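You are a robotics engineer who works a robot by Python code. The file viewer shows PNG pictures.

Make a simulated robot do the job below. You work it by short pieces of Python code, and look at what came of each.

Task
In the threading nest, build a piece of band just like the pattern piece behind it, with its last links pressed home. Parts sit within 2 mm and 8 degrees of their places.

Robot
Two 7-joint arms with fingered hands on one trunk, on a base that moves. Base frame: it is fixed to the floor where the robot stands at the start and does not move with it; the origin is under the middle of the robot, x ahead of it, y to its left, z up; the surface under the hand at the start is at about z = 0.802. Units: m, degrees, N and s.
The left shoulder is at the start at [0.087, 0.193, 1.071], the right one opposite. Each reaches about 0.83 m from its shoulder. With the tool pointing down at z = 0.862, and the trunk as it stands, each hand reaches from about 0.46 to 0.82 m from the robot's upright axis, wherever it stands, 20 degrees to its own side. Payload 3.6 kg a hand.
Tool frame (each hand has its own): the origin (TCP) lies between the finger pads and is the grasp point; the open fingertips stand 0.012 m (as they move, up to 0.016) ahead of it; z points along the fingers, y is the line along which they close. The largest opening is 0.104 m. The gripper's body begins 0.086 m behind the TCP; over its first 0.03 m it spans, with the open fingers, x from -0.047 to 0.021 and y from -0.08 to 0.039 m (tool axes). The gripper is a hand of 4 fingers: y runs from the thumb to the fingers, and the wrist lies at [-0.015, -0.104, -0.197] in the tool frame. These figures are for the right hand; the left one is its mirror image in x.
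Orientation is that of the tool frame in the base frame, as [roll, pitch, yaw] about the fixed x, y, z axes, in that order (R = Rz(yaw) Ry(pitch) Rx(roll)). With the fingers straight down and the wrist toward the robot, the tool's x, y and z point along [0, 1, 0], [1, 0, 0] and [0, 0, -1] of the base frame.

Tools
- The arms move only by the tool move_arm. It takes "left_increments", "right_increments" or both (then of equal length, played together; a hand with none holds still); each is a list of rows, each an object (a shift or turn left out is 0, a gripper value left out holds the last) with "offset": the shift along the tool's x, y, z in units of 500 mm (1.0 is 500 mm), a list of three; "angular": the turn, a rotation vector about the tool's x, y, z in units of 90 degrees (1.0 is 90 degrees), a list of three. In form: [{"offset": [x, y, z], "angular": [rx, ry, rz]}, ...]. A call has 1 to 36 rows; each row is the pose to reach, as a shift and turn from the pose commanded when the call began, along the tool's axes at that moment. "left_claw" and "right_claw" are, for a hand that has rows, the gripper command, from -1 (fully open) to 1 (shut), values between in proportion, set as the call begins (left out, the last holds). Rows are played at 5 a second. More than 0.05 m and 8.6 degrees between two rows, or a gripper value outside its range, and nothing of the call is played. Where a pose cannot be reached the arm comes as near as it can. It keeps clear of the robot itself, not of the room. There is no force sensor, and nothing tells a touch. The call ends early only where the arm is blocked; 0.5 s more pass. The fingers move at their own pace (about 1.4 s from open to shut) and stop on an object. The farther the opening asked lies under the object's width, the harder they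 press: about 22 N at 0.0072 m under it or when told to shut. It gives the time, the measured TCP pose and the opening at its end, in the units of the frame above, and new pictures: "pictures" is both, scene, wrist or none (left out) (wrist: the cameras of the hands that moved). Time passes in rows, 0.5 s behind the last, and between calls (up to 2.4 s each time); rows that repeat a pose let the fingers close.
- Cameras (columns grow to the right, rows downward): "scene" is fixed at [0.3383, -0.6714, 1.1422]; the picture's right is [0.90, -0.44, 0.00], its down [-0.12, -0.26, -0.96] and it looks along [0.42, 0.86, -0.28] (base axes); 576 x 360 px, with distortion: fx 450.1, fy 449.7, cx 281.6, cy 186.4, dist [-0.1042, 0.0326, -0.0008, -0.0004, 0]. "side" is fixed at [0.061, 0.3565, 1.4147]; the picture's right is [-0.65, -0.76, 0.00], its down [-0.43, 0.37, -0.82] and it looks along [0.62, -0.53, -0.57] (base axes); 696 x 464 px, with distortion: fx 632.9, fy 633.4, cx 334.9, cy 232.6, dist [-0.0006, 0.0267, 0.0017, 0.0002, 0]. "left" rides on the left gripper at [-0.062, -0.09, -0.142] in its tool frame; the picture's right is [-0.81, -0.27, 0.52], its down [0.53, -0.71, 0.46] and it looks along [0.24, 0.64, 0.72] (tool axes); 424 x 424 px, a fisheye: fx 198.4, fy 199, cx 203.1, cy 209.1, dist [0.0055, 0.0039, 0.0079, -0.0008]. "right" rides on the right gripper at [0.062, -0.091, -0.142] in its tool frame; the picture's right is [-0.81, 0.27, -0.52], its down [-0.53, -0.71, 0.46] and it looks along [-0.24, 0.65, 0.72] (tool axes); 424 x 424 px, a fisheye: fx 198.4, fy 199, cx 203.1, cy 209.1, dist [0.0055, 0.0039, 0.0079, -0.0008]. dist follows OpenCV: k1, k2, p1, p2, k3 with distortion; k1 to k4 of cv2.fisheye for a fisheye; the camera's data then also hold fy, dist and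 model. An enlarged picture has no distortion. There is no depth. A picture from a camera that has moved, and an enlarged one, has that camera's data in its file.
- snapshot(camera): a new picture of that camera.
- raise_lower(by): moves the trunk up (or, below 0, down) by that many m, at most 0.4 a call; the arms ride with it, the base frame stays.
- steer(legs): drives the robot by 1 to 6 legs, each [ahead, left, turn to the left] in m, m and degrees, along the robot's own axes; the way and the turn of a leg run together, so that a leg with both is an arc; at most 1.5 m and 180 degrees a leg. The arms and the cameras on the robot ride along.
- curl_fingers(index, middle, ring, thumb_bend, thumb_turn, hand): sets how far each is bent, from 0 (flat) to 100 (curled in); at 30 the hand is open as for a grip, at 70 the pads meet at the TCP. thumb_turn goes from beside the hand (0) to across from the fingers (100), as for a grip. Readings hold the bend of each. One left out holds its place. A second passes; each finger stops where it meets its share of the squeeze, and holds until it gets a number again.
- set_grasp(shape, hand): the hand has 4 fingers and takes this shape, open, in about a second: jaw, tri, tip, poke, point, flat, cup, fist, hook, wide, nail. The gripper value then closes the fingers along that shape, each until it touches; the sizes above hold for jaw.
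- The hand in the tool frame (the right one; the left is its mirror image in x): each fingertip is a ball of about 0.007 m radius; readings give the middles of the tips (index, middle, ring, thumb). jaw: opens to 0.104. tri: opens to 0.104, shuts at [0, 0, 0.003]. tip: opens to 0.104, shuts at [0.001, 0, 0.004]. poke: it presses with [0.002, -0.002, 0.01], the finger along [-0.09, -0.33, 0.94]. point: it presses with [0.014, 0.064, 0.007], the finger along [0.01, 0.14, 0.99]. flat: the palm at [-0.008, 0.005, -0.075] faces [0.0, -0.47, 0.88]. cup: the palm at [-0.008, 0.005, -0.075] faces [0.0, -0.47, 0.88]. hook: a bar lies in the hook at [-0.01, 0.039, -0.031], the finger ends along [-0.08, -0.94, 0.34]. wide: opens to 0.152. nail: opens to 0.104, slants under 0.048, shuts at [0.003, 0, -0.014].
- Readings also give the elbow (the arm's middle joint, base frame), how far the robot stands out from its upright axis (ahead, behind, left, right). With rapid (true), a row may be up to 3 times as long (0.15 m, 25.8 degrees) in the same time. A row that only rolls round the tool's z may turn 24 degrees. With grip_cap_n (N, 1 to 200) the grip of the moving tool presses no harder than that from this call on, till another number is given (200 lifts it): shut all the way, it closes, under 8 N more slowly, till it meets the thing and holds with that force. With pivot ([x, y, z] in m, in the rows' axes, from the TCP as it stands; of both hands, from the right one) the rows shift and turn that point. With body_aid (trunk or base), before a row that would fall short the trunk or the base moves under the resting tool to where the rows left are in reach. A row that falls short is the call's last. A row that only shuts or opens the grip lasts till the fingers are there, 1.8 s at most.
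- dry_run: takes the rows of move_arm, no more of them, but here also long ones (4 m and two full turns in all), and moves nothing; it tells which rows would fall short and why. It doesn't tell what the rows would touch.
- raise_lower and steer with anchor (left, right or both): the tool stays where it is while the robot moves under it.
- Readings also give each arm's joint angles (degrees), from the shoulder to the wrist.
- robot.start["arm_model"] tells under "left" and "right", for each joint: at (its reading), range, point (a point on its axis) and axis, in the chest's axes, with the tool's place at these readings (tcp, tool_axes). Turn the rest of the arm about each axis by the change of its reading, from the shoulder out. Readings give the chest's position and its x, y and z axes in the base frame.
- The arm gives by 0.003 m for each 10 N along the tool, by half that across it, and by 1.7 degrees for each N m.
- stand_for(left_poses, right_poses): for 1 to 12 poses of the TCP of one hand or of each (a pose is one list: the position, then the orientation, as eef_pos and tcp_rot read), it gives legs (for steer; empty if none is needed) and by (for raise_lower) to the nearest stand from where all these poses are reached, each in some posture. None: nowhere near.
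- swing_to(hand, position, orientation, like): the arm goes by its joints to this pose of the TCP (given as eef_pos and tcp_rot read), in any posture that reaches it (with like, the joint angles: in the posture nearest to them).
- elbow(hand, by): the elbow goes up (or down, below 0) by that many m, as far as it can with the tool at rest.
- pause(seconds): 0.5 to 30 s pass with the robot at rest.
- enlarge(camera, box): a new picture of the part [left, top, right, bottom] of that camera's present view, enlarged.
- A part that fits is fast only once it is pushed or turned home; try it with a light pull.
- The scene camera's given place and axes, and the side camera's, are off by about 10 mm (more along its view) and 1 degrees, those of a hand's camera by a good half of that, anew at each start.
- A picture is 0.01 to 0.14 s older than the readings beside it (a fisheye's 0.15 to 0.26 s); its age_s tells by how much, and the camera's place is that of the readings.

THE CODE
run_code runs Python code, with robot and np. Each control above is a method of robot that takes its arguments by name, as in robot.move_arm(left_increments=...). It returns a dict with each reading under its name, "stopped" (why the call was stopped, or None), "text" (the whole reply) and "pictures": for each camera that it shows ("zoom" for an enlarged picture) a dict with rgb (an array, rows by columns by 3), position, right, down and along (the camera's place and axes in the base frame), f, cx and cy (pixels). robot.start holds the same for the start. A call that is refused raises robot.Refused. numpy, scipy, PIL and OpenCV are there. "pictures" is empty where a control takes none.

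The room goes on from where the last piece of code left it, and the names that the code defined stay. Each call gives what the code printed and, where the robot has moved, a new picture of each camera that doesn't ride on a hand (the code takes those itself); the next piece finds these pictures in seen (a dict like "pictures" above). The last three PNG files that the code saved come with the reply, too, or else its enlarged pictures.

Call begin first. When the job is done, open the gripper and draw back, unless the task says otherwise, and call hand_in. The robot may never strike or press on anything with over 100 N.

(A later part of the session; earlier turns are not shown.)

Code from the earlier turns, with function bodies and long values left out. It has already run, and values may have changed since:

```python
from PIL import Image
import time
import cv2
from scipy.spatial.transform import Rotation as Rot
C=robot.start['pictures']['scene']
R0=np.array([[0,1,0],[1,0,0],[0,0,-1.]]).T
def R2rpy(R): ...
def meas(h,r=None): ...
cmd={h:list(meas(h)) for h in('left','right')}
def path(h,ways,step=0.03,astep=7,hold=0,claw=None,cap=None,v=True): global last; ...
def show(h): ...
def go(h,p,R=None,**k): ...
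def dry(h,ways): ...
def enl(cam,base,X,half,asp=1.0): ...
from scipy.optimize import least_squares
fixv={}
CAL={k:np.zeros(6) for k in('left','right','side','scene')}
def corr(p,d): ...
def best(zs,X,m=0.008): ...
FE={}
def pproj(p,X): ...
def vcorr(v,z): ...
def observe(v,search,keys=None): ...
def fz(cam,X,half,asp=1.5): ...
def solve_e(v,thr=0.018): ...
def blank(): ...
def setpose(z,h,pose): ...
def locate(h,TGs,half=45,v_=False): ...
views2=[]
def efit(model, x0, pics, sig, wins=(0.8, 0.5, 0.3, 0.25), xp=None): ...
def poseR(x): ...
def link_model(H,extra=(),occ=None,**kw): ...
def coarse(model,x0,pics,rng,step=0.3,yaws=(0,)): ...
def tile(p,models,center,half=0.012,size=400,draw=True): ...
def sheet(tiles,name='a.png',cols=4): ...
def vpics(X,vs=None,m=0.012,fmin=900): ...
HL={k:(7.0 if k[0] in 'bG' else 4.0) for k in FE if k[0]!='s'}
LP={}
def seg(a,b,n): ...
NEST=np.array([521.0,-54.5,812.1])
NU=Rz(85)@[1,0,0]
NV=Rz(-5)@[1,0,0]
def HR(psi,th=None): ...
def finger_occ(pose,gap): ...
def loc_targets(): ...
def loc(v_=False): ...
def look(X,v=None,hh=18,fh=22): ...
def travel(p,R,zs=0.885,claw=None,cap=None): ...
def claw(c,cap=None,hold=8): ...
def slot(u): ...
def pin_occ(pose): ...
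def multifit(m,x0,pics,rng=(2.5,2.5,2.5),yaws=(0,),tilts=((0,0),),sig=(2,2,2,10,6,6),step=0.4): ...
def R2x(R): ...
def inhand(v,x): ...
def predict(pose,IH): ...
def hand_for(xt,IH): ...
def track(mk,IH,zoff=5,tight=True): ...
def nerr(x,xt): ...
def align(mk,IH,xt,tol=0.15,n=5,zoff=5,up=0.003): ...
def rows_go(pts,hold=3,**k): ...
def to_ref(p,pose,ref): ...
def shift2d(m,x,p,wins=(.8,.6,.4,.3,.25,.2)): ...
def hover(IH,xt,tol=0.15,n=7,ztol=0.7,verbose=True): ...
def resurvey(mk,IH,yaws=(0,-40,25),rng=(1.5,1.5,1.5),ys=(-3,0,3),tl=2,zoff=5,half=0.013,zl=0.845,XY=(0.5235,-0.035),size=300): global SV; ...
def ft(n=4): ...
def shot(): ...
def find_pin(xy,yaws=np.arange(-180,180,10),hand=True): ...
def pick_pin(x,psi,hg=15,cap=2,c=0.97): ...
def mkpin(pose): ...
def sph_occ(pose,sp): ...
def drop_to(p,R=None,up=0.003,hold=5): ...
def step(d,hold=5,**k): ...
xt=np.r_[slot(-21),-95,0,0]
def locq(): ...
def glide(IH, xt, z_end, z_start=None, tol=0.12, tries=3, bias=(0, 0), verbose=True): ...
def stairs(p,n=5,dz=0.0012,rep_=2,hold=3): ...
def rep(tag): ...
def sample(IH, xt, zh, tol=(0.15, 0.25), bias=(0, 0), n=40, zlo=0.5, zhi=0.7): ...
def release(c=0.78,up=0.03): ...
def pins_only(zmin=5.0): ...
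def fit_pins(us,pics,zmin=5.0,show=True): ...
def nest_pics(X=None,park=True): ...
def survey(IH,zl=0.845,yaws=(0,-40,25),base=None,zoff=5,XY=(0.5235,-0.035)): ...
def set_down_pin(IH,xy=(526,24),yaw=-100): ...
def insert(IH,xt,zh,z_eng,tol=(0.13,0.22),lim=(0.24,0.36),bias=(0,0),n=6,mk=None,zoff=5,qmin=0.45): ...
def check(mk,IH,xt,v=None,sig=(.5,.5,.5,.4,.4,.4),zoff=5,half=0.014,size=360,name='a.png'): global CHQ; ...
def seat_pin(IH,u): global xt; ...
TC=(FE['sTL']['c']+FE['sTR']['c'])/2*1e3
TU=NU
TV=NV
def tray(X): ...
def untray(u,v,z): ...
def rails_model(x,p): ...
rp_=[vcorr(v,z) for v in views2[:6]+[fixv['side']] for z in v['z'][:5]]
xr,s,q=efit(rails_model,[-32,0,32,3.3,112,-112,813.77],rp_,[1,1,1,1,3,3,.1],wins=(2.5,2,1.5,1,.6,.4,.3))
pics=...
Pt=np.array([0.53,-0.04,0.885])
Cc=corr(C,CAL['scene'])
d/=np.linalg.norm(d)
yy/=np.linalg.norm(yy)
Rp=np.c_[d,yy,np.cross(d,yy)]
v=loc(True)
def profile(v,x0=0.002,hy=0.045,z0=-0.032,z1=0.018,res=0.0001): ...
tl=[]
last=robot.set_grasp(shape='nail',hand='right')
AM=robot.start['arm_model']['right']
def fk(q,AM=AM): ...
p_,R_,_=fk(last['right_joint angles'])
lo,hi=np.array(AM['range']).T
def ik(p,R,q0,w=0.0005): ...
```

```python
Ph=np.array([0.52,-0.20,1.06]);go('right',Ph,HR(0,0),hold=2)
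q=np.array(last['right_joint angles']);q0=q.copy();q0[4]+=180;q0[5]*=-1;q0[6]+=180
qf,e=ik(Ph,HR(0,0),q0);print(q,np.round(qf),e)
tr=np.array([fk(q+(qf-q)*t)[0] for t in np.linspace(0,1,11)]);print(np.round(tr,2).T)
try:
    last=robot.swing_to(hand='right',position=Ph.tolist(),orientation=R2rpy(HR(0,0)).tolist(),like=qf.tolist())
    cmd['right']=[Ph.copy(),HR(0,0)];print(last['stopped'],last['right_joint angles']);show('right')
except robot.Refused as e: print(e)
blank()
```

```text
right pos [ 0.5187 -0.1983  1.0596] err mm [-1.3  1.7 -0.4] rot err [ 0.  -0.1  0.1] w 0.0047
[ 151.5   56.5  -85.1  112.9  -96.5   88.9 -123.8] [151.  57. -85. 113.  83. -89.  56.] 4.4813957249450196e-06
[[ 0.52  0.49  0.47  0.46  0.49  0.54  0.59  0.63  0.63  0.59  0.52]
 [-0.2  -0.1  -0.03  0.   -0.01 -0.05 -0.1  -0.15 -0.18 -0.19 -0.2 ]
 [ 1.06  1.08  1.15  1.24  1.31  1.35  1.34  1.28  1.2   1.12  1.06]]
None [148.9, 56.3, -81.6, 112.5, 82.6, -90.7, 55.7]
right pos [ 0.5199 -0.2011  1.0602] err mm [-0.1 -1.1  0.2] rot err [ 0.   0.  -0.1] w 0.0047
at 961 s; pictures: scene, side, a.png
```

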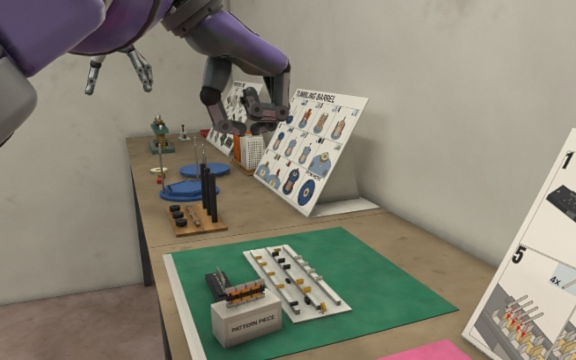

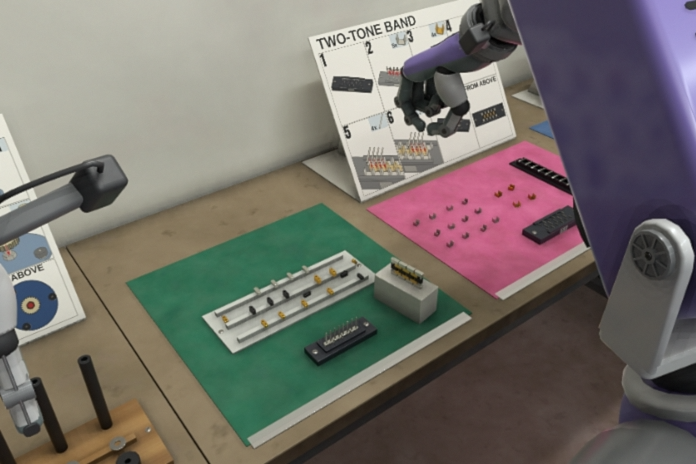

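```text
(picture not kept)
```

```python
GN=np.array([3.0,0.5,-5.45]);THN=2.5;ZR=813.72;ZT=805.75
def loc_targets(): return [[0.521,-0.052,0.813,45],[0.625,-0.02,0.818,42],[0.635,0.03,0.812,36],[0.615,-0.125,0.815,42]]
def locq(): return locate('right',loc_targets()[:3] if abs(R2rpy(cmd['right'][1])[2]-85)<30 else loc_targets())
def nail_IH(xl,psi,th=None,g=None):
    R=HR(psi,THN if th is None else th);return ((GN if g is None else g).copy(),R.T@poseR(xl))
def approach(xl,IH,c,zh=0.3,tol=(0.35,0.35),zs=0.885):
    p,R=hand_for(xl,IH)
    r=travel(p+[0,0,0.02],R,zs,claw=c)
    if r['stopped']: return None
    return sample(IH,xl,zh,tol,zlo=0.3,zhi=0.35)
xl=LP['g4'].copy();IH=nail_IH(xl,xl[3]+90)
go('right',[0.58,-0.10,0.93],HR(40,0));p,R=hand_for(xl,IH)
print(dry('right',[(p+[0,0,0.07],R),(p,None)])[:200])
v=approach(xl,IH,0.72,zh=4.5,tol=(0.5,0.5));print(v['res'])
Xc=(xl[:3]+[0,0,4])*1e-3;v,pics=look(Xc,v,hh=30,fh=30)
sheet([tile(q,[(link_model(4.0),xl)],Xc,0.025,420) for q in pics])
```

```text
right pos [ 0.5814 -0.0989  0.9294] err mm [ 1.4  1.1 -0.6] rot err [-0.19  0.23 -0.  ] w 0.0047
every row is in reach
right fingertips at the last pose, as now bent (base frame): [[0.599, -0.095, 0.822], [0.611, -0.111, 0.856], [0.627, -0.116, 0.864], [0.599, -0.114, 0.823]]
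  hover after 1 tries: 0.00,0.01,0.1 rot [0.1 0.2 0.3]
{'g1': 0.03, 'g2': 0.02, 'g4': 0.05, 'kT': 0.02, 'bF': 0.25, 'sNL': 0.02, 'sNR': 0.02}
at 969 s; pictures: scene, side, a.png
```

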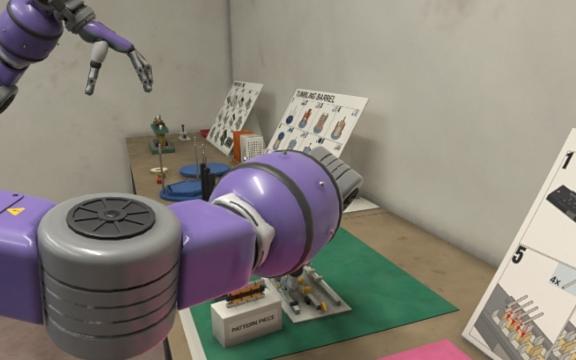

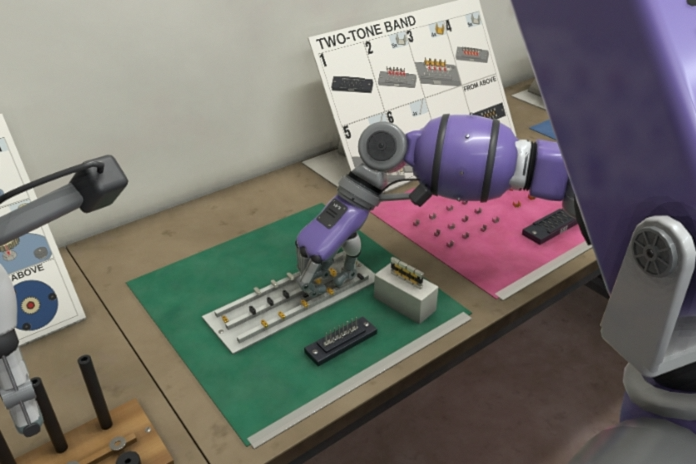

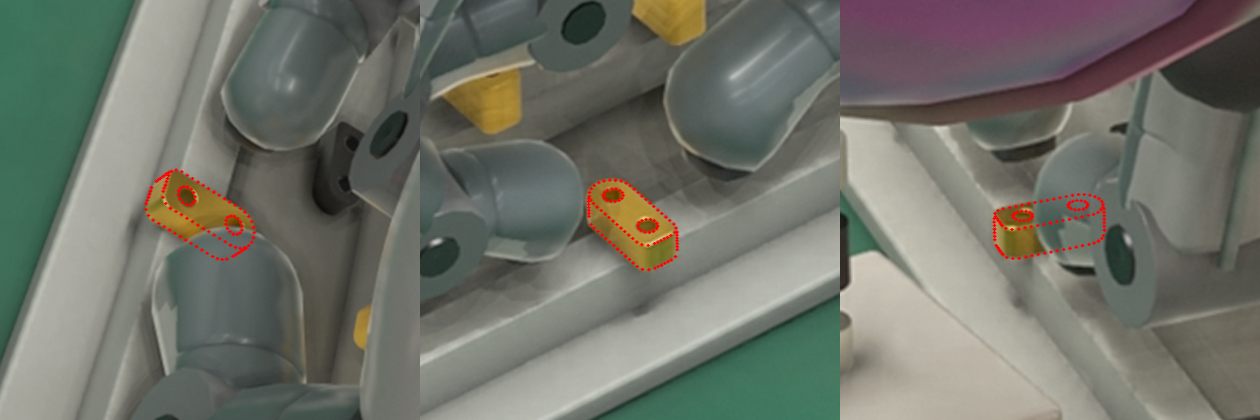

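```python
def ball_model2(pose):
    def m(x,p):
        X=[];T=[];W=[]
        for j,ax in((0,[0,-1,0.15]),(4,[0,1,0.25])):
            c=pose[0]+pose[1]@(np.array(x[j:j+3])*1e-3);r=x[j+3]*1e-3;a=pose[1]@np.array(ax)
            d=p['position']-c;d/=np.linalg.norm(d);e1=np.cross(d,[0,0,1.]);e1/=np.linalg.norm(e1);e2=np.cross(d,e1)
            t=np.arange(60)*2*np.pi/60;n=np.cos(t)[:,None]*e1+np.sin(t)[:,None]*e2
            X.append(c+r*n);T.append(np.cross(d,n));W.append(((n@a)>-0.05)*((n@pose[1][:,2])<0.75)*1.)
        return np.vstack(X),np.vstack(T),np.concatenate(W)
    return m
m=ball_model2((v['p'],v['R']))
x,s,q=efit(m,[3,14.5,-12.7,6.6,2,-15,-14,7.9],pics,[3,3,3,.2]*2,wins=(2.5,2,1.5,1,.8,.5,.3));print(np.round(x,1),q,ft(2))
sheet([tile(q,[(m,x)],Xc+[0,0,0.006],0.025,420) for q in pics])
```

```text
[  2.2  15.2 -12.8   7.    2.1 -15.  -14.2   8.1] [0.79, 0.76, 0.33] [[3.2, 15.4, -13.7], [3.2, -14.5, -15.1]]
at 969 s; pictures: a.png
```

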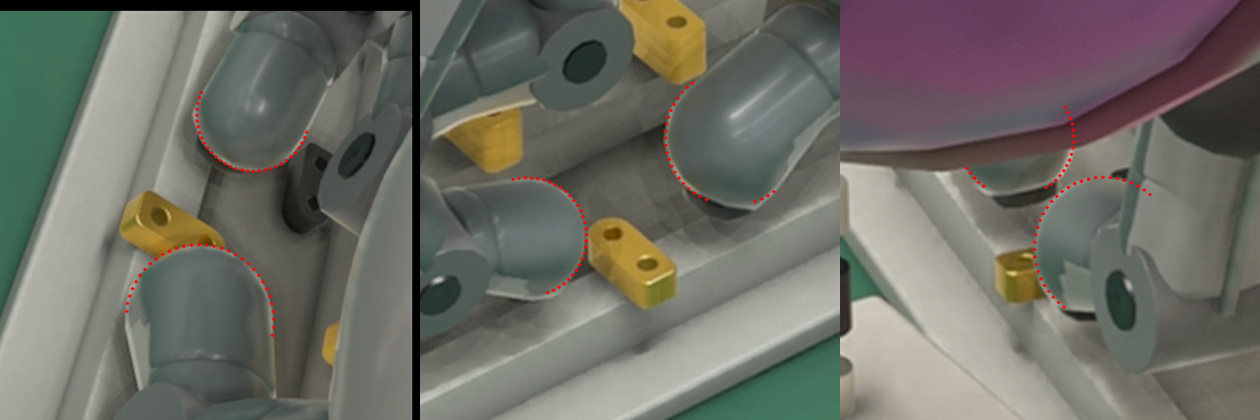

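```python
GN[0]=2.8;IH=nail_IH(xl,xl[3]+90)
FEgone={'g4':FE.pop('g4')}
v=sample(IH,xl,0.2,(0.4,0.4),zlo=0.3,zhi=0.3)
IH=inhand(v,xl)
claw(0.84,2,4);claw(1.0,2,14)
v,pics=look(Xc,hh=24,fh=24);t0=[tile(q,[(link_model(4.0),xl)],Xc,0.016,380) for q in pics]
go('right',cmd['right'][0]+[0,0,0.008],step=0.002,hold=4,v=False)
v,pics=look(Xc+[0,0,0.008],hh=24,fh=24);x0=predict((v['p'],v['R']),IH);t1=[tile(q,[(link_model(4.0),x0)],Xc+[0,0,0.008],0.016,380) for q in pics]
sheet(t0+t1,cols=3);print(ft(2))
```

```text
hover after 1 tries: -0.16,0.10,0.0 rot [0.1 0.2 0.2]
w 0.0083 [  3.3  12.  -13.5   2.9 -12.1 -14.7]
w 0.001 [  3.5   6.8 -13.4   1.8 -10.8 -14.5]
[[4.3, 5.5, -14.0], [1.8, -9.4, -15.2]]
at 980 s; pictures: scene, side, a.png
```

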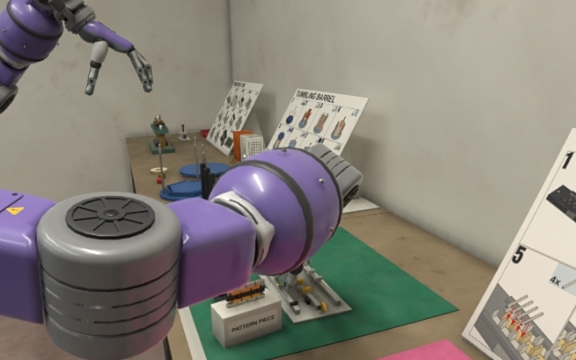

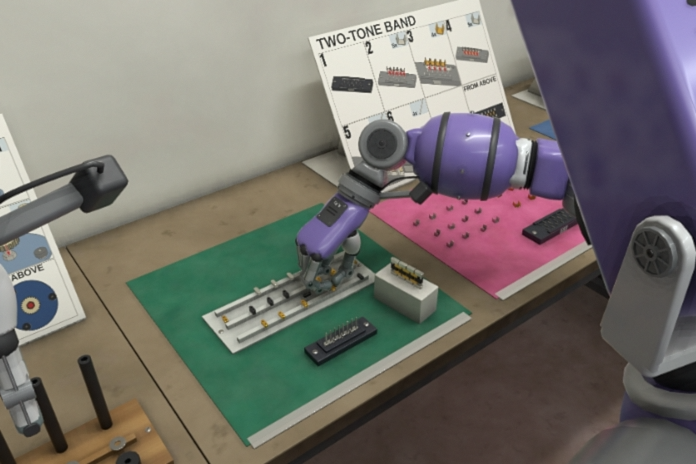

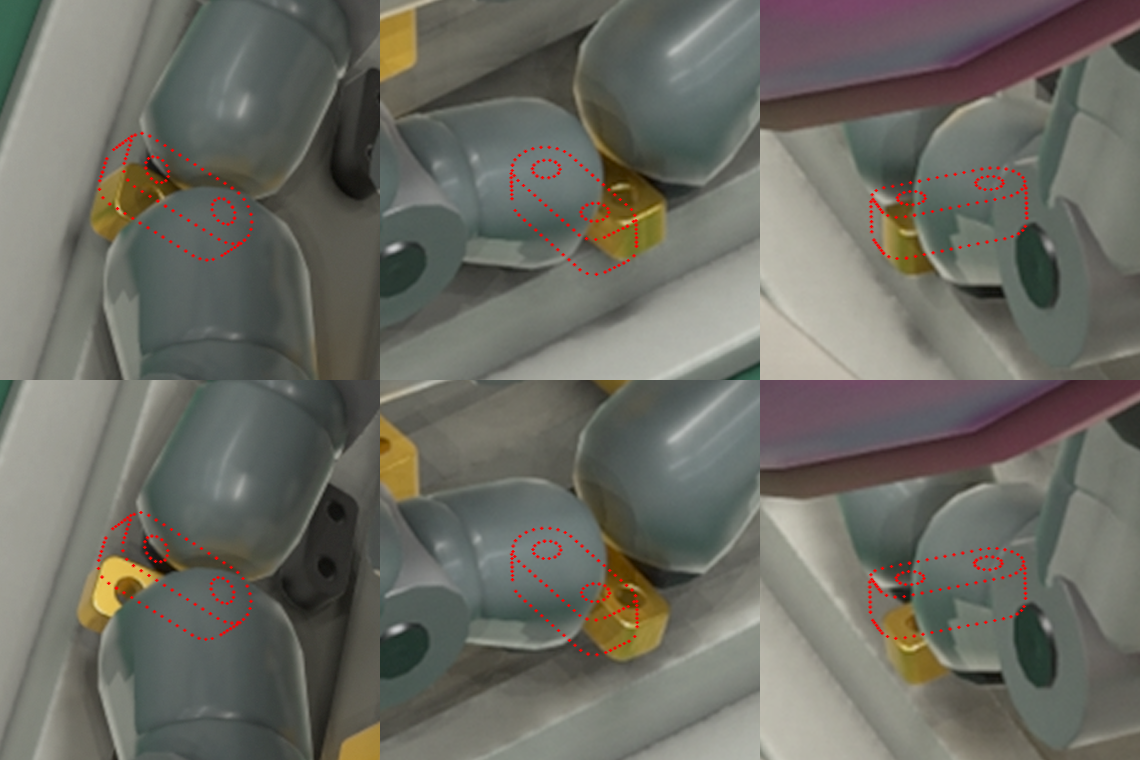

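```python
def nail_occ(pose,yi=7.0,yt=-8.5):
    sp=[([3.3,yi,-12.8],6.9),([2.5,yi+8,-14],6.6),([1,yi+19,-16],8),([2.4,yt,-14.2],8.1),([2.4,yt-9,-16],7.6),([2,yt-21,-19],9.5),([2,yt-28,-34],10),([-9,5,-29],8),([-9,20,-29],8)]
    return sph_occ(pose,sp)
pose=(v['p'],v['R']);m=link_model(4.0,occ=nail_occ(pose,6,-9))
o=multifit(m,x0+[0,-2,-1,0,0,0],pics,rng=(2,2.5,2.5),yaws=(-5,5,15),tilts=[(a,b) for a in(-12,0,12) for b in(-20,0,20)],sig=(2,2,2,10,10,10),step=0.5)
print(np.round(x0,1))
for t in o[:4]: print(np.round(t[1],2),t[3])
x=o[0][1]
sheet([tile(q,[(m,x)],x[:3]*1e-3,0.013,420) for q in pics])
```

```text
[ 599.6 -103.3  821.8   -5.3   -0.     0. ]
[ 599.92 -106.1   820.09   -3.37   -9.99    9.57] [0.82, 0.85, 0.78]
[ 599.92 -106.12  820.1    -3.73  -10.1     9.74] [0.89, 0.84, 0.67]
[ 599.89 -106.16  820.11   -3.47   -9.95    8.29] [0.76, 0.84, 0.76]
[ 599.89 -106.12  820.11   -3.23   -9.95    8.72] [0.75, 0.84, 0.76]
at 980 s; pictures: a.png
```

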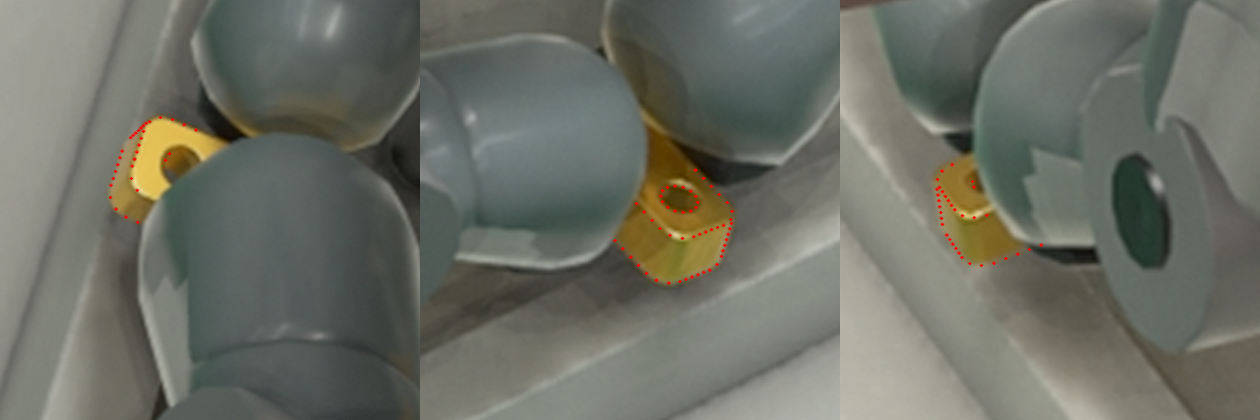

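```python
def mknail(H,holes=True,yi=6,yt=-9): return lambda pose: link_model(H,occ=nail_occ(pose,yi,yt),holes=holes)
IH=inhand(v,x);xr_=x.copy()
for i in range(2):
    last=robot.pause(seconds=5);v,x,tl=check(mknail(4.0),IH,xr_,sig=(1,1,1,5,5,5),zoff=2);print(ft(2))
```

```text
by hand [ 0.05 -0.04 -0.09  0.    0.01  0.01] seen [ 0.08 -0.12  0.1   0.85 -1.43 -0.32] [0.7, 0.87, 0.75]
[[4.3, 5.5, -14.0], [1.8, -9.4, -15.2]]
by hand [ 0.05 -0.04 -0.07 -0.   -0.    0.01] seen [ 0.07 -0.13  0.11  0.59 -1.44 -0.19] [0.7, 0.89, 0.82]
[[4.3, 5.5, -14.0], [1.8, -9.4, -15.2]]
at 990 s; pictures: scene, side, a.png
```

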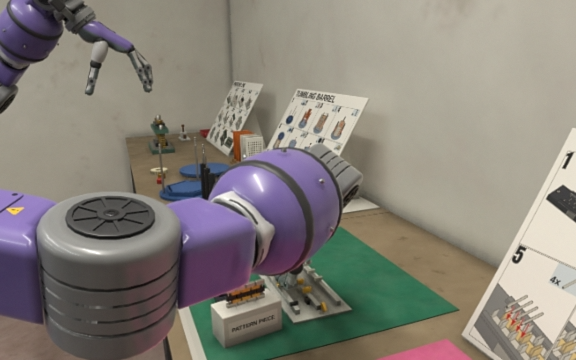

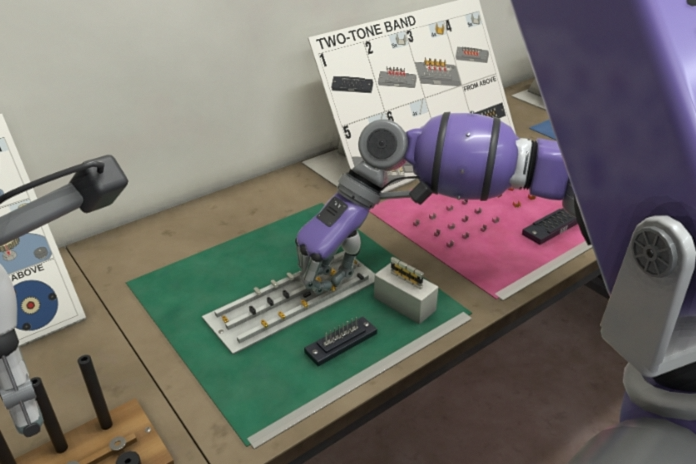

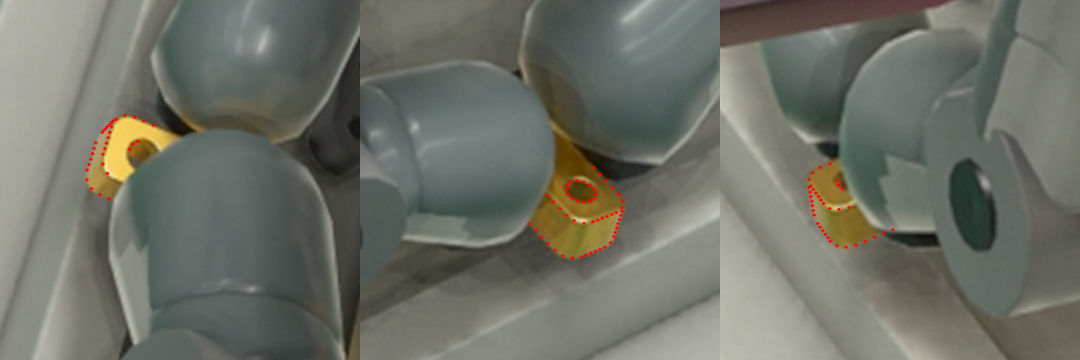

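```python
IH=inhand(v,x)
def to_survey(IH,zl=0.853,XY=(0.5235,-0.03)):
    c=cmd['right'][0];p,R=hand_for(np.r_[XY[0]*1e3,XY[1]*1e3,zl*1e3,-70,0,0],IH)
    return path('right',[([c[0],c[1],c[2]+0.012],None,0.004),([c[0],c[1],0.88],None,0.012),([p[0],p[1],0.88],R,0.015)],astep=5,v=False)
to_survey(IH)
IH=resurvey(mknail(4.0),IH,yaws=(25,-25,0),rng=(1.2,1.2,1.2),ys=(-3,0,3),tl=3,zl=0.853,XY=(0.5235,-0.03),zoff=2,half=0.012,size=280);print(IH[0],R2x(IH[1]),ft(2))
```

```text
change [-0.05 -0.08 -0.14  1.29 -0.28 -0.35] [0.97, 0.9, 0.35, 0.94, 0.58, 0.79, 0.72]
 change [-0.04 -0.08 -0.14  1.26 -0.29 -0.35] [0.97, 0.88, 0.35, 0.94, 0.57, 0.79, 0.72]
 change [-0.04 -0.08 -0.14  1.25 -0.32 -0.31] [0.97, 0.88, 0.32, 0.94, 0.59, 0.78, 0.72]
 per view [[0.03, -0.08], [-0.01, -0.05], [-0.17, -0.26], [0.01, 0.03], [0.01, 0.12], [-0.06, 0.1], [-0.13, -0.02]]
[ 2.2843 -2.1547 -3.6885] [ 175.7067   11.927  -174.0608] [[4.3, 5.5, -14.0], [2.7, -10.5, -14.9]]
at 1002 s; pictures: scene, side, a.png
```

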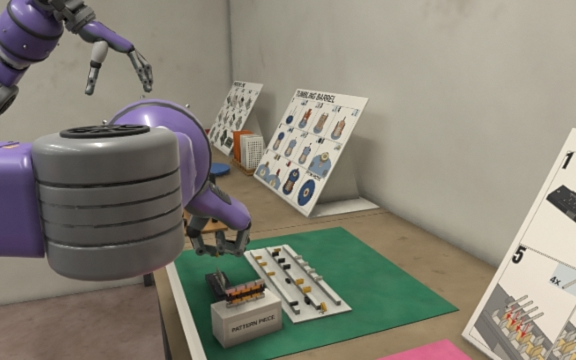

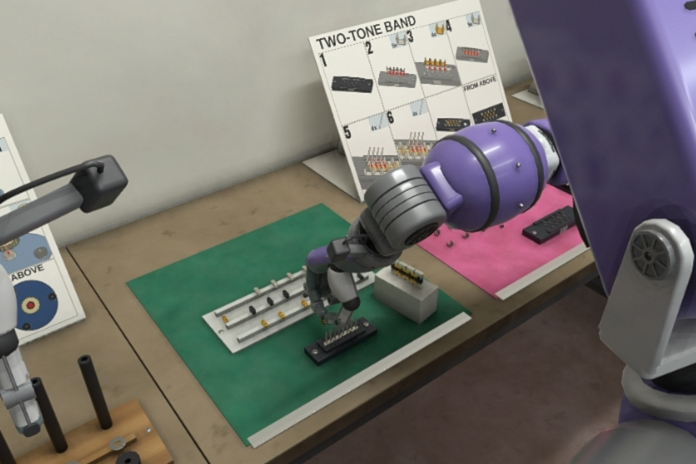

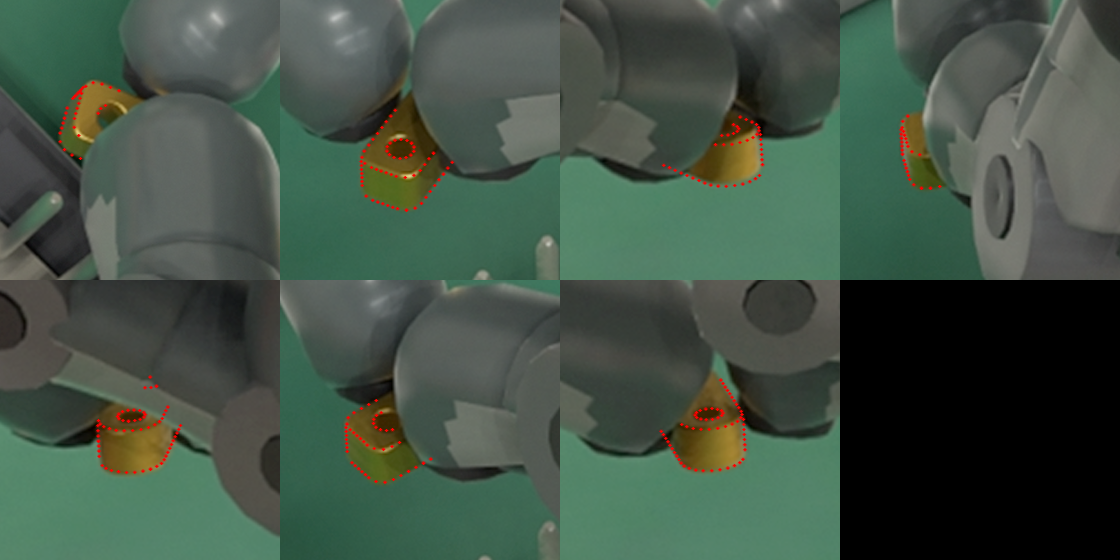

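```python
ZP=NEST[2]+24.4
TIP=np.array([[-24.55,0.04],[-17.55,0.05],[-10.55,0.25],[-3.55,0.26],[3.42,0.2],[10.42,0.19],[17.4,0.09],[24.4,-0.05]])
def pin_target(i):
    a,b=TIP[i],TIP[i+1];c=(a+b)/2
    return np.r_[(NEST+c[0]*NU+c[1]*NV)[:2],ZP,-95-np.degrees(np.arctan2(b[1]-a[1],b[0]-a[0])),0,0]
def thread(IH,i,mk,depth=5.3,zoff=2):
    global xt
    xt=pin_target(i)
    p,R=hand_for(xt+[0,0,14,0,0,0],IH);go('right',p,R,astep=5,v=False)
    v=insert(IH,xt,1.6,-1.2,tol=(0.2,0.2),lim=(0.35,0.35),mk=mk,zoff=zoff)
    if v is None: return False
    v,x,t0=check(mk,IH,xt,sig=(1,1,1,3,3,3),zoff=zoff)
    e=nerr(x,xt);eh=nerr(predict((v['p'],v['R']),IH),xt)
    if e[2]-eh[2]>0.45 or np.abs(e[4:]).max()>4.5: return False
    while eh[2]>-depth+0.6:
        step([0,0,-1.2],3);v=locq();eh=nerr(predict((v['p'],v['R']),IH),xt)
    v,x,t1=check(mk,IH,xt,sig=(1,1,1,3,3,3),zoff=zoff);sheet(t0+t1,cols=3)
    e=nerr(x,xt);return e[2]-eh[2]<0.8
print(thread(IH,1,mknail(4.0)))
```

```text
hover after 1 tries: -0.14,0.03,-0.1 rot [-0.1  0.  -0.3]
by hand [-0.08 -0.12  1.68 -0.1   0.01 -0.28] seen [-0.12  0.05  1.34 -0.32 -0.16 -0.06] [0.93, 0.9, 0.7]
  down -0.14,0.07,0.3 | -0.13,-0.16,-0.5 | -0.07,-0.34,-1.7
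by hand [-0.18 -0.15 -1.98 -0.01  0.06 -0.2 ] seen [-0.15  0.16 -2.1  -0.58 -0.57  2.84] [0.93, 0.92, 0.69]
by hand [-0.18 -0.13 -5.53  0.02  0.09 -0.21] seen [-0.23  0.05 -5.64 -1.67 -2.31  1.76] [0.81, 0.73, 0.47]
True
at 1012 s; pictures: scene, side, a.png
```

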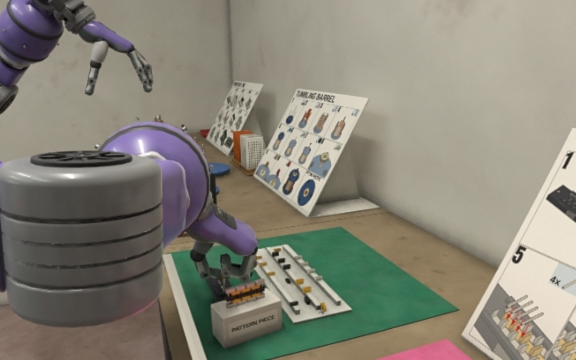

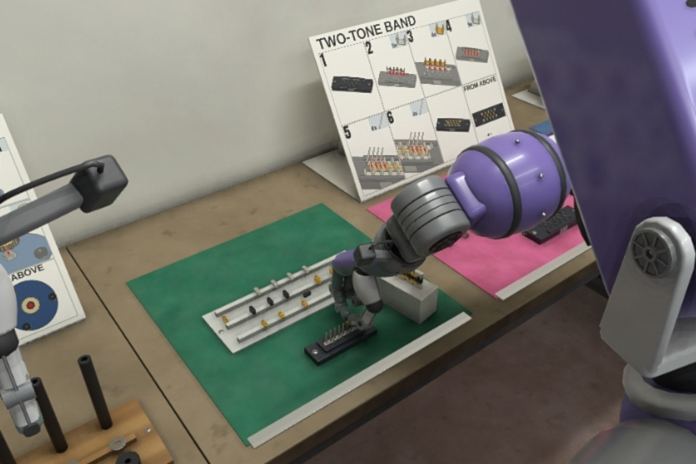

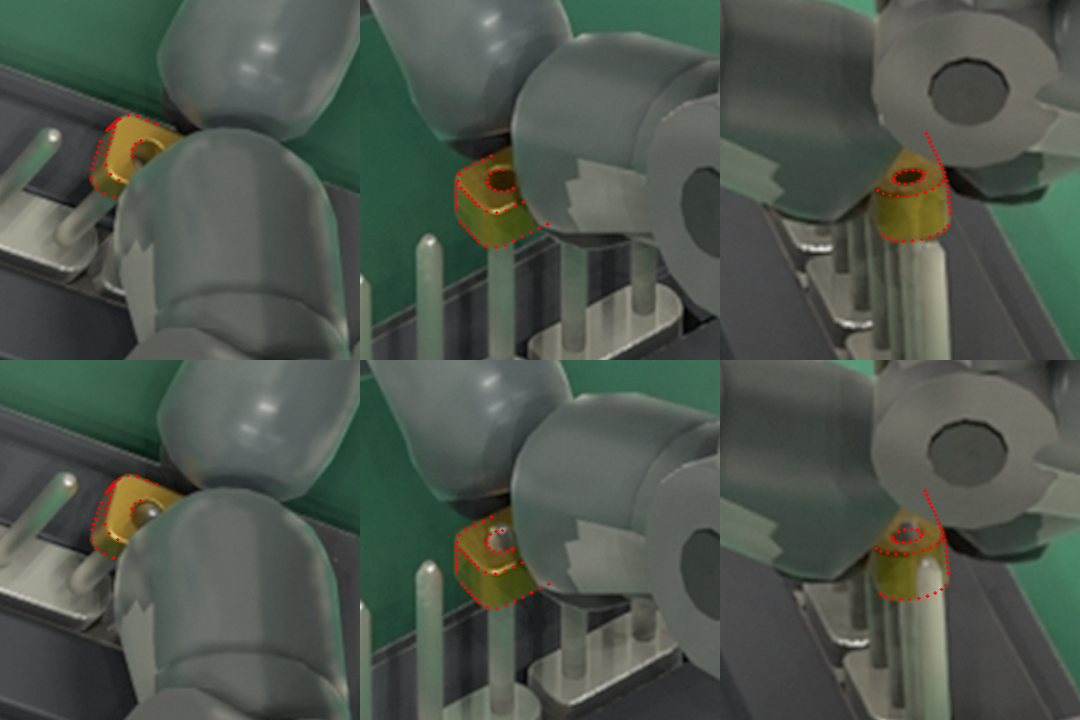

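```python
release(0.8,0.03)
def nest_look(park=True,half=0.034,size=460):
    pics=nest_pics(park=park);sheet([tile(p,[],np.r_[NEST[:2]*1e-3,0.825],half,size) for p in pics]);return pics
def fit_link_on(pics,i,zb,H,holes=False):
    x0=pin_target(i);x0[2]=zb;m=link_model(H,holes=holes)
    x,s,q=efit(m,x0,pics,[.3,.3,1,1,2,2],wins=(.8,.6,.4,.3,.25));print('link on',i,np.round(nerr(x,x0),2),q);return x
pics=nest_look();x=fit_link_on(pics,1,NEST[2]+5,4.0)
```

```text
w 0.0064 [  3.5  10.1 -13.1   2.7 -10.5 -14.9]
w 0.0089 [  3.3  12.1 -12.8   1.9 -12.7 -15.1]
link on 1 [0.1  0.16 0.21 1.83 0.18 2.1 ] [0.57, 0.93, 0.66]
at 1018 s; pictures: scene, side, a.png
```

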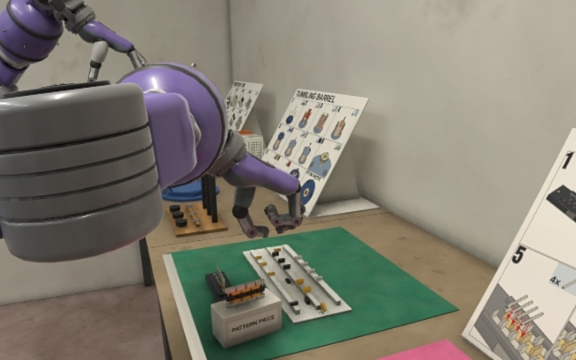

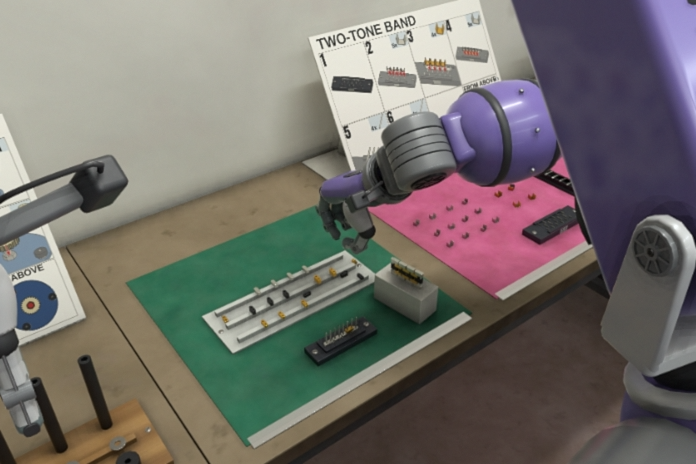

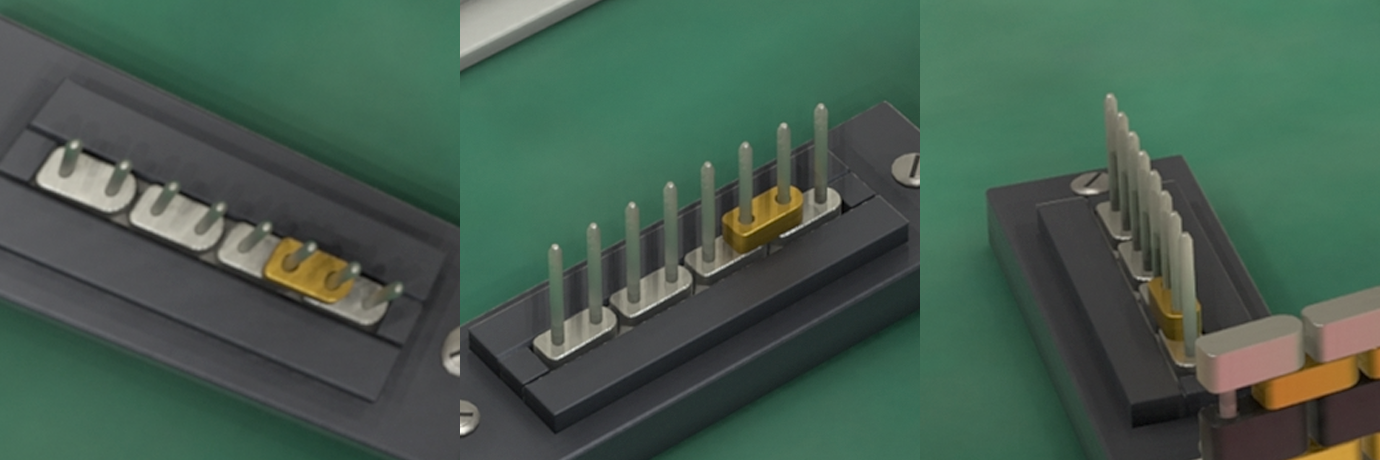

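```python
def pick_nail(k,H,psi=None,th=None,cap=2,c0=0.74,zh=0.15,holes=True,lift=8,g=None):
    xl=LP[k].copy();psi=xl[3]+90 if psi is None else psi
    IH=nail_IH(xl,psi,th,g)
    v=approach(xl,IH,c0,zh=zh,tol=(0.45,0.45))
    if v is None: return None,None
    if k in FE: FEgone[k]=FE.pop(k)
    IH=inhand(v,xl)
    claw(0.84,cap,4);claw(1.0,cap,14)
    go('right',cmd['right'][0]+[0,0,lift*1e-3],step=0.002,hold=6,v=False)
    return fit_held(IH,H,holes)
def fit_held(IH,H,holes=True,dz=-0.8):
    v=loc();pose=(v['p'],v['R']);x0=predict(pose,IH);Xc=(x0[:3]+[0,0,2])*1e-3
    v,pics=look(Xc,v,hh=22,fh=24)
    f=np.array(last['right_fingertips'])*1e3;m=mknail(H,holes,f[0,1],f[3,1])(pose)
    x1=x0+np.r_[pose[1]@[0,(f[0,1]+f[3,1])/2+0.3-IH[0][1],0]+[0,0,dz],0,0,0]
    o=multifit(m,x1,pics,rng=(2,2,2),yaws=(-8,0,8),tilts=[(a,b) for a in(-12,0,12) for b in(-15,0,15)],sig=(2,2,2,10,10,10),step=0.5)
    x=o[0][1];print('held: change',np.round(x-x0,1),o[0][3],ft(2),len(v.get('res',[])))
    sheet([tile(q,[(m,x)],x[:3]*1e-3,0.013,330) for q in pics],'c.png')
    return inhand(v,x),o[0][3]
GN[1]=-0.3
IH,q=pick_nail('g3',4.0)
```

```text
few landmarks
at 1026 s; pictures: scene, side, 2856_zoom.png, 2857_zoom.png, 2858_zoom.png
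```

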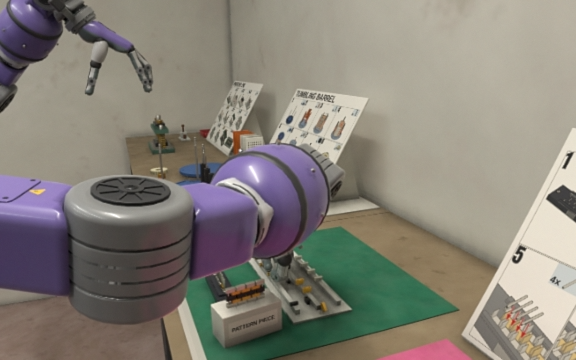

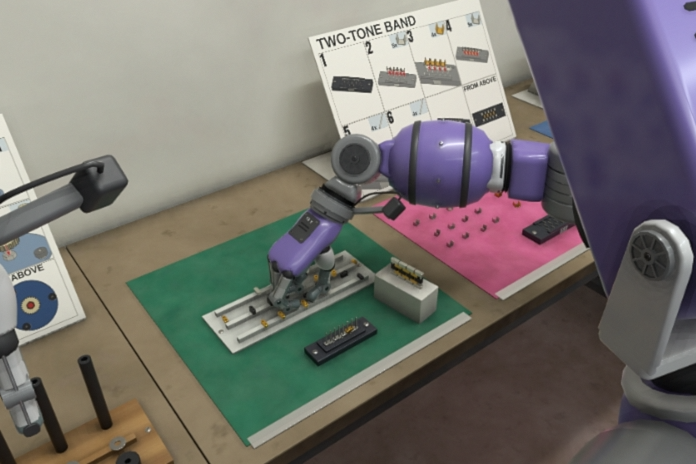

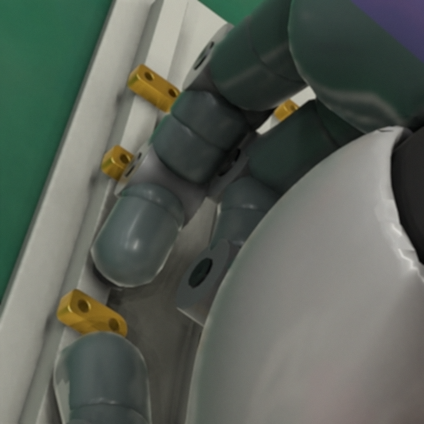

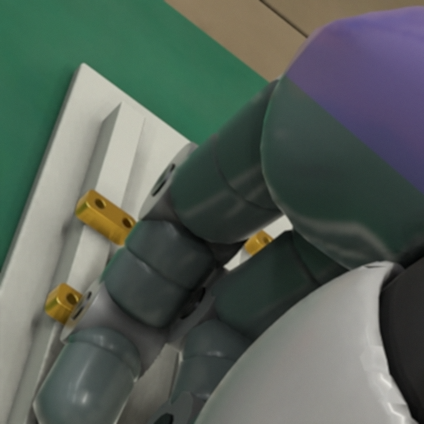

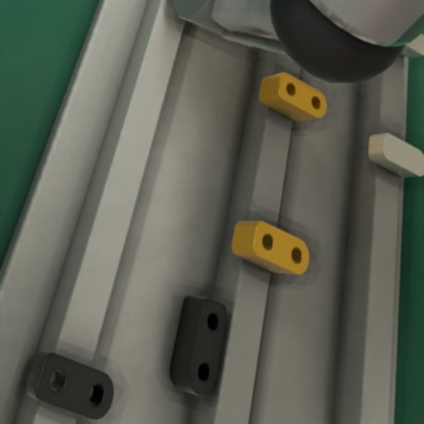

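```python
ZC={}
def loc(v_=False,maxz=9):
    h='right';pose=[c.copy() for c in cmd[h]]
    key=(tuple(np.round(pose[0]/0.012).astype(int)),tuple(np.round(np.array(Rot.from_matrix(R0.T@pose[1]).as_rotvec())/0.1).astype(int)))
    b=setpose({k:robot.start['pictures'][h][k] for k in('rgb','f','fy','cx','cy','dist','model')},h,pose);bc=corr(b,CAL[h])
    order=sorted(FE,key=lambda k:np.linalg.norm(FE[k]['c']-pose[0]))
    tg=ZC.get(key);zs=[];used=[]
    for k in (tg or order):
        if k not in FE or len(zs)>=maxz: continue
        X=FE[k]['c'];d=X-bc['position'];cs=d@bc['along']/np.linalg.norm(d)
        if cs<0.42: continue
        if best([corr(z,CAL[h]) for z in zs if z['f']>=700],X) is not None: continue
        z=enl(h,bc,X,max(9,42*cs**2.2))
        if z is not None: zs.append(setpose(z,h,pose));used.append(k)
    v={'base':b,'z':zs,'pose':pose,'cmd':pose,'read':meas(h),'h':h,'e':np.zeros(6)}
    v['obs']=observe(v,0.003);solve_e(v,0.024)
    v['obs']=observe(v,0.001);solve_e(v)
    v['res']={k:r for k,r in v.get('res',{}).items() if r<0.2}
    if tg is None and len(v['res'])>=4:
        ZC[key]=[k for k,z in zip(used,zs) if any(v['obs'][j][0] is z for j in v['res'])][:5]
    v['p']=pose[0]+v['e'][:3];v['R']=Rot.from_rotvec(v['e'][3:]).as_matrix()@pose[1]
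    v['dp']=v['e'][:3];v['dr']=np.degrees(v['e'][3:])
    if v_: print('true-cmd',np.round(v['dp']*1e3,2),np.round(v['dr'],2),v['res'])
    return v
locq=loc
for i in range(2):
    t=time.time();v=loc(True);print(time.time()-t,[int(z['f']) for z in v['z']])
blank()
```

```text
true-cmd [-0.88 -1.07  0.45] [ 0.08  0.32 -0.06] {'G1': 0.03, 'G2': 0.05, 'g1': 0.03, 'g3': 0.06, 'kT': 0.05, 'bF': 0.08, 'sNL': 0.12, 'sNR': 0.05}
6.193583011627197 [962, 985, 972, 966, 997, 1043, 985, 978, 1033]
true-cmd [-0.76 -1.02  0.33] [ 0.18  0.09 -0.03] {'G1': 0.04, 'G2': 0.06, 'g1': 0.01, 'g3': 0.02, 'bF': 0.04}
3.824158191680908 [962, 972, 966, 997, 1043]
at 1026 s; pictures: a.png
```

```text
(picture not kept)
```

```python
_loc_src=None
def loc(v_=False,maxz=10):
    h='right';pose=[c.copy() for c in cmd[h]]
    key=(tuple(np.round(pose[0]/0.012).astype(int)),tuple(np.round(np.array(Rot.from_matrix(R0.T@pose[1]).as_rotvec())/0.1).astype(int)))
    b=setpose({k:robot.start['pictures'][h][k] for k in('rgb','f','fy','cx','cy','dist','model')},h,pose);bc=corr(b,CAL[h])
    order=sorted(FE,key=lambda k:np.linalg.norm(FE[k]['c']-pose[0])*(0.3 if k[0]=='s' else 1))
    tg=ZC.get(key);zs=[];used=[]
    if tg and any(k not in FE for k in tg): tg=None
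    for k in (tg or order):
        if len(zs)>=maxz: continue
        X=FE[k]['c'];d=X-bc['position'];cs=d@bc['along']/np.linalg.norm(d)
        if cs<0.42: continue
        if best([corr(z,CAL[h]) for z in zs if z['f']>=700],X) is not None: continue
        z=enl(h,bc,X,max(9,46*cs**2.2))
        if z is not None: zs.append(setpose(z,h,pose));used.append(k)
    v={'base':b,'z':zs,'pose':pose,'cmd':pose,'read':meas(h),'h':h,'e':np.zeros(6)}
    v['obs']=observe(v,0.003);solve_e(v,0.024)
    v['obs']=observe(v,0.001);solve_e(v)
    v['res']={k:r for k,r in v.get('res',{}).items() if r<0.2}
    if tg is None and len(v['res'])>=4:
        ZC[key]=[k for k,z in zip(used,zs) if any(v['obs'][j][0] is z for j in v['res'])][:7]
    v['p']=pose[0]+v['e'][:3];v['R']=Rot.from_rotvec(v['e'][3:]).as_matrix()@pose[1]
    v['dp']=v['e'][:3];v['dr']=np.degrees(v['e'][3:])
    if v_: print('true-cmd',np.round(v['dp']*1e3,2),np.round(v['dr'],2),v['res'])
    return v
locq=loc;ZC.clear()
def travel(p,R,zs=0.885,claw=None,cap=None):
    c=cmd['right'][0];w=[]
    if np.linalg.norm((p-c)[:2])<0.004 and Rot.from_matrix(R@cmd['right'][1].T).magnitude()<0.1:
        return path('right',[(np.r_[c[:2],max(c[2],p[2])],None,0.008),(p,R,0.01)],claw=claw,cap=cap,hold=2,v=False)
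    if c[2]<zs-1e-4: w.append(([c[0],c[1],zs],None,0.012))
    w.append(([p[0],p[1],max(zs,p[2])],R))
    if p[2]<zs: w.append((p,R,0.012))
    return path('right',w,claw=claw,cap=cap,hold=2,v=False)
IH,q=pick_nail('g3',4.0)
```

```text
hover after 1 tries: -0.40,0.21,0.2 rot [-0.1  0.3 -0. ]
w 0.0088 [  2.4  10.8 -13.7   1.7 -11.3 -14.7]
w 0.0014 [  4.7   6.5 -13.7   3.2 -10.4 -14.9]
held: change [ -0.4  -1.4  -0.8   2.  -10.1   2.9] [0.98, 0.93, 0.66] [[4.7, 6.5, -13.7], [3.2, -10.4, -14.9]] 6
at 1037 s; pictures: scene, side, c.png
```

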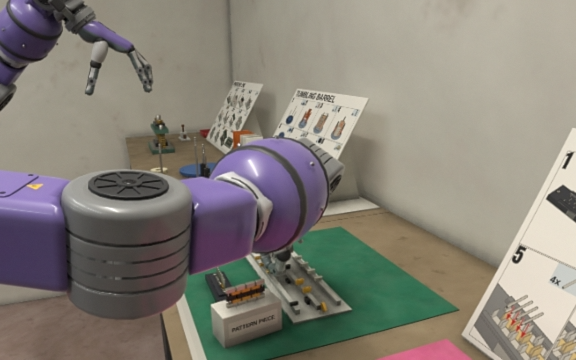

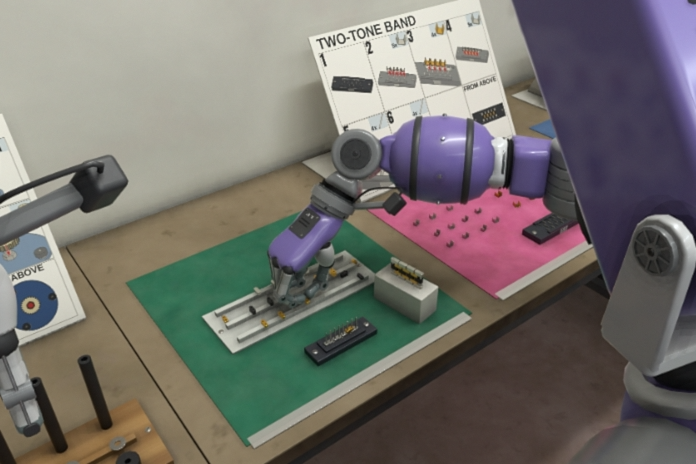

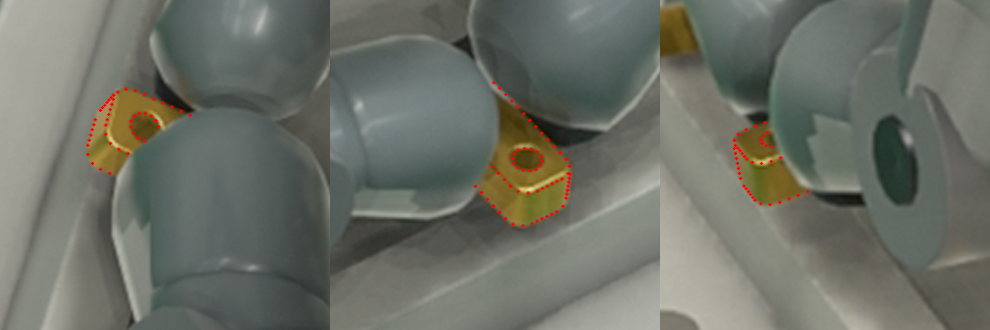

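```python
def survey_ok(H,IH,holes=True,size=200):
    f=np.array(last['right_fingertips'])*1e3;mk=mknail(H,holes,f[0,1],f[3,1])
    to_survey(IH)
    IH=resurvey(mk,IH,yaws=(25,-22,0),rng=(1.2,1.2,1.2),ys=(-3,0,3),tl=3,zl=0.853,XY=(0.5235,-0.03),zoff=2,half=0.012,size=size)
    Image.open('a.png').save('b.png')
    r=[shift2d(SV[2],SV[3],p) for p in SV[1]];pv=np.array([np.abs(a).max() for a,_ in r])
    print(np.round(IH[0],2),np.round(R2x(IH[1]),1))
    return IH,mk,(np.median(pv)<0.15 and pv[-2:].max()<0.3)
IH,mk,ok=survey_ok(4.0,IH)
if ok: ok=thread(IH,3,mk);print(ok)
```

```text
change [ 0.02 -0.07 -0.69  2.72  0.31 -0.08] [0.89, 0.78, 0.29, 0.76, 0.59, 0.54, 0.65]
 change [ 0.01 -0.08 -0.69  2.69  0.3  -0.24] [0.89, 0.8, 0.29, 0.76, 0.6, 0.53, 0.63]
 change [ 0.02 -0.08 -0.69  2.72  0.29 -0.1 ] [0.89, 0.8, 0.3, 0.76, 0.58, 0.54, 0.63]
 per view [[-0.02, -0.07], [0.0, -0.08], [-0.14, -0.23], [0.03, 0.13], [0.04, 0.05], [0.05, 0.24], [-0.06, 0.01]]
[ 3.09 -1.32 -3.74] [174.6  10.  179.8]
  hover after 4 tries: 0.06,-0.03,-0.1 rot [ 0.2  0.2 -0.3]
by hand [ 0.06 -0.02  1.51  0.16  0.22 -0.25] seen [ 0.23 -0.07  1.53  0.52 -0.69 -0.1 ] [0.86, 0.83, 0.58]
  down 0.09,-0.11,0.7 | 0.12,-0.04,-0.6 | 0.17,0.00,-1.9
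by hand [ 0.18 -0.   -1.88  0.16  0.22 -0.23] seen [ 0.17  0.11 -1.95  0.22 -2.09  1.86] [0.93, 0.9, 0.57]
by hand [ 0.29  0.02 -5.81  0.17  0.19 -0.21] seen [ 0.32  0.07 -5.72  0.32 -2.06  2.97] [0.92, 0.82, 0.42]
True
at 1066 s; pictures: scene, side, b.png, a.png
```

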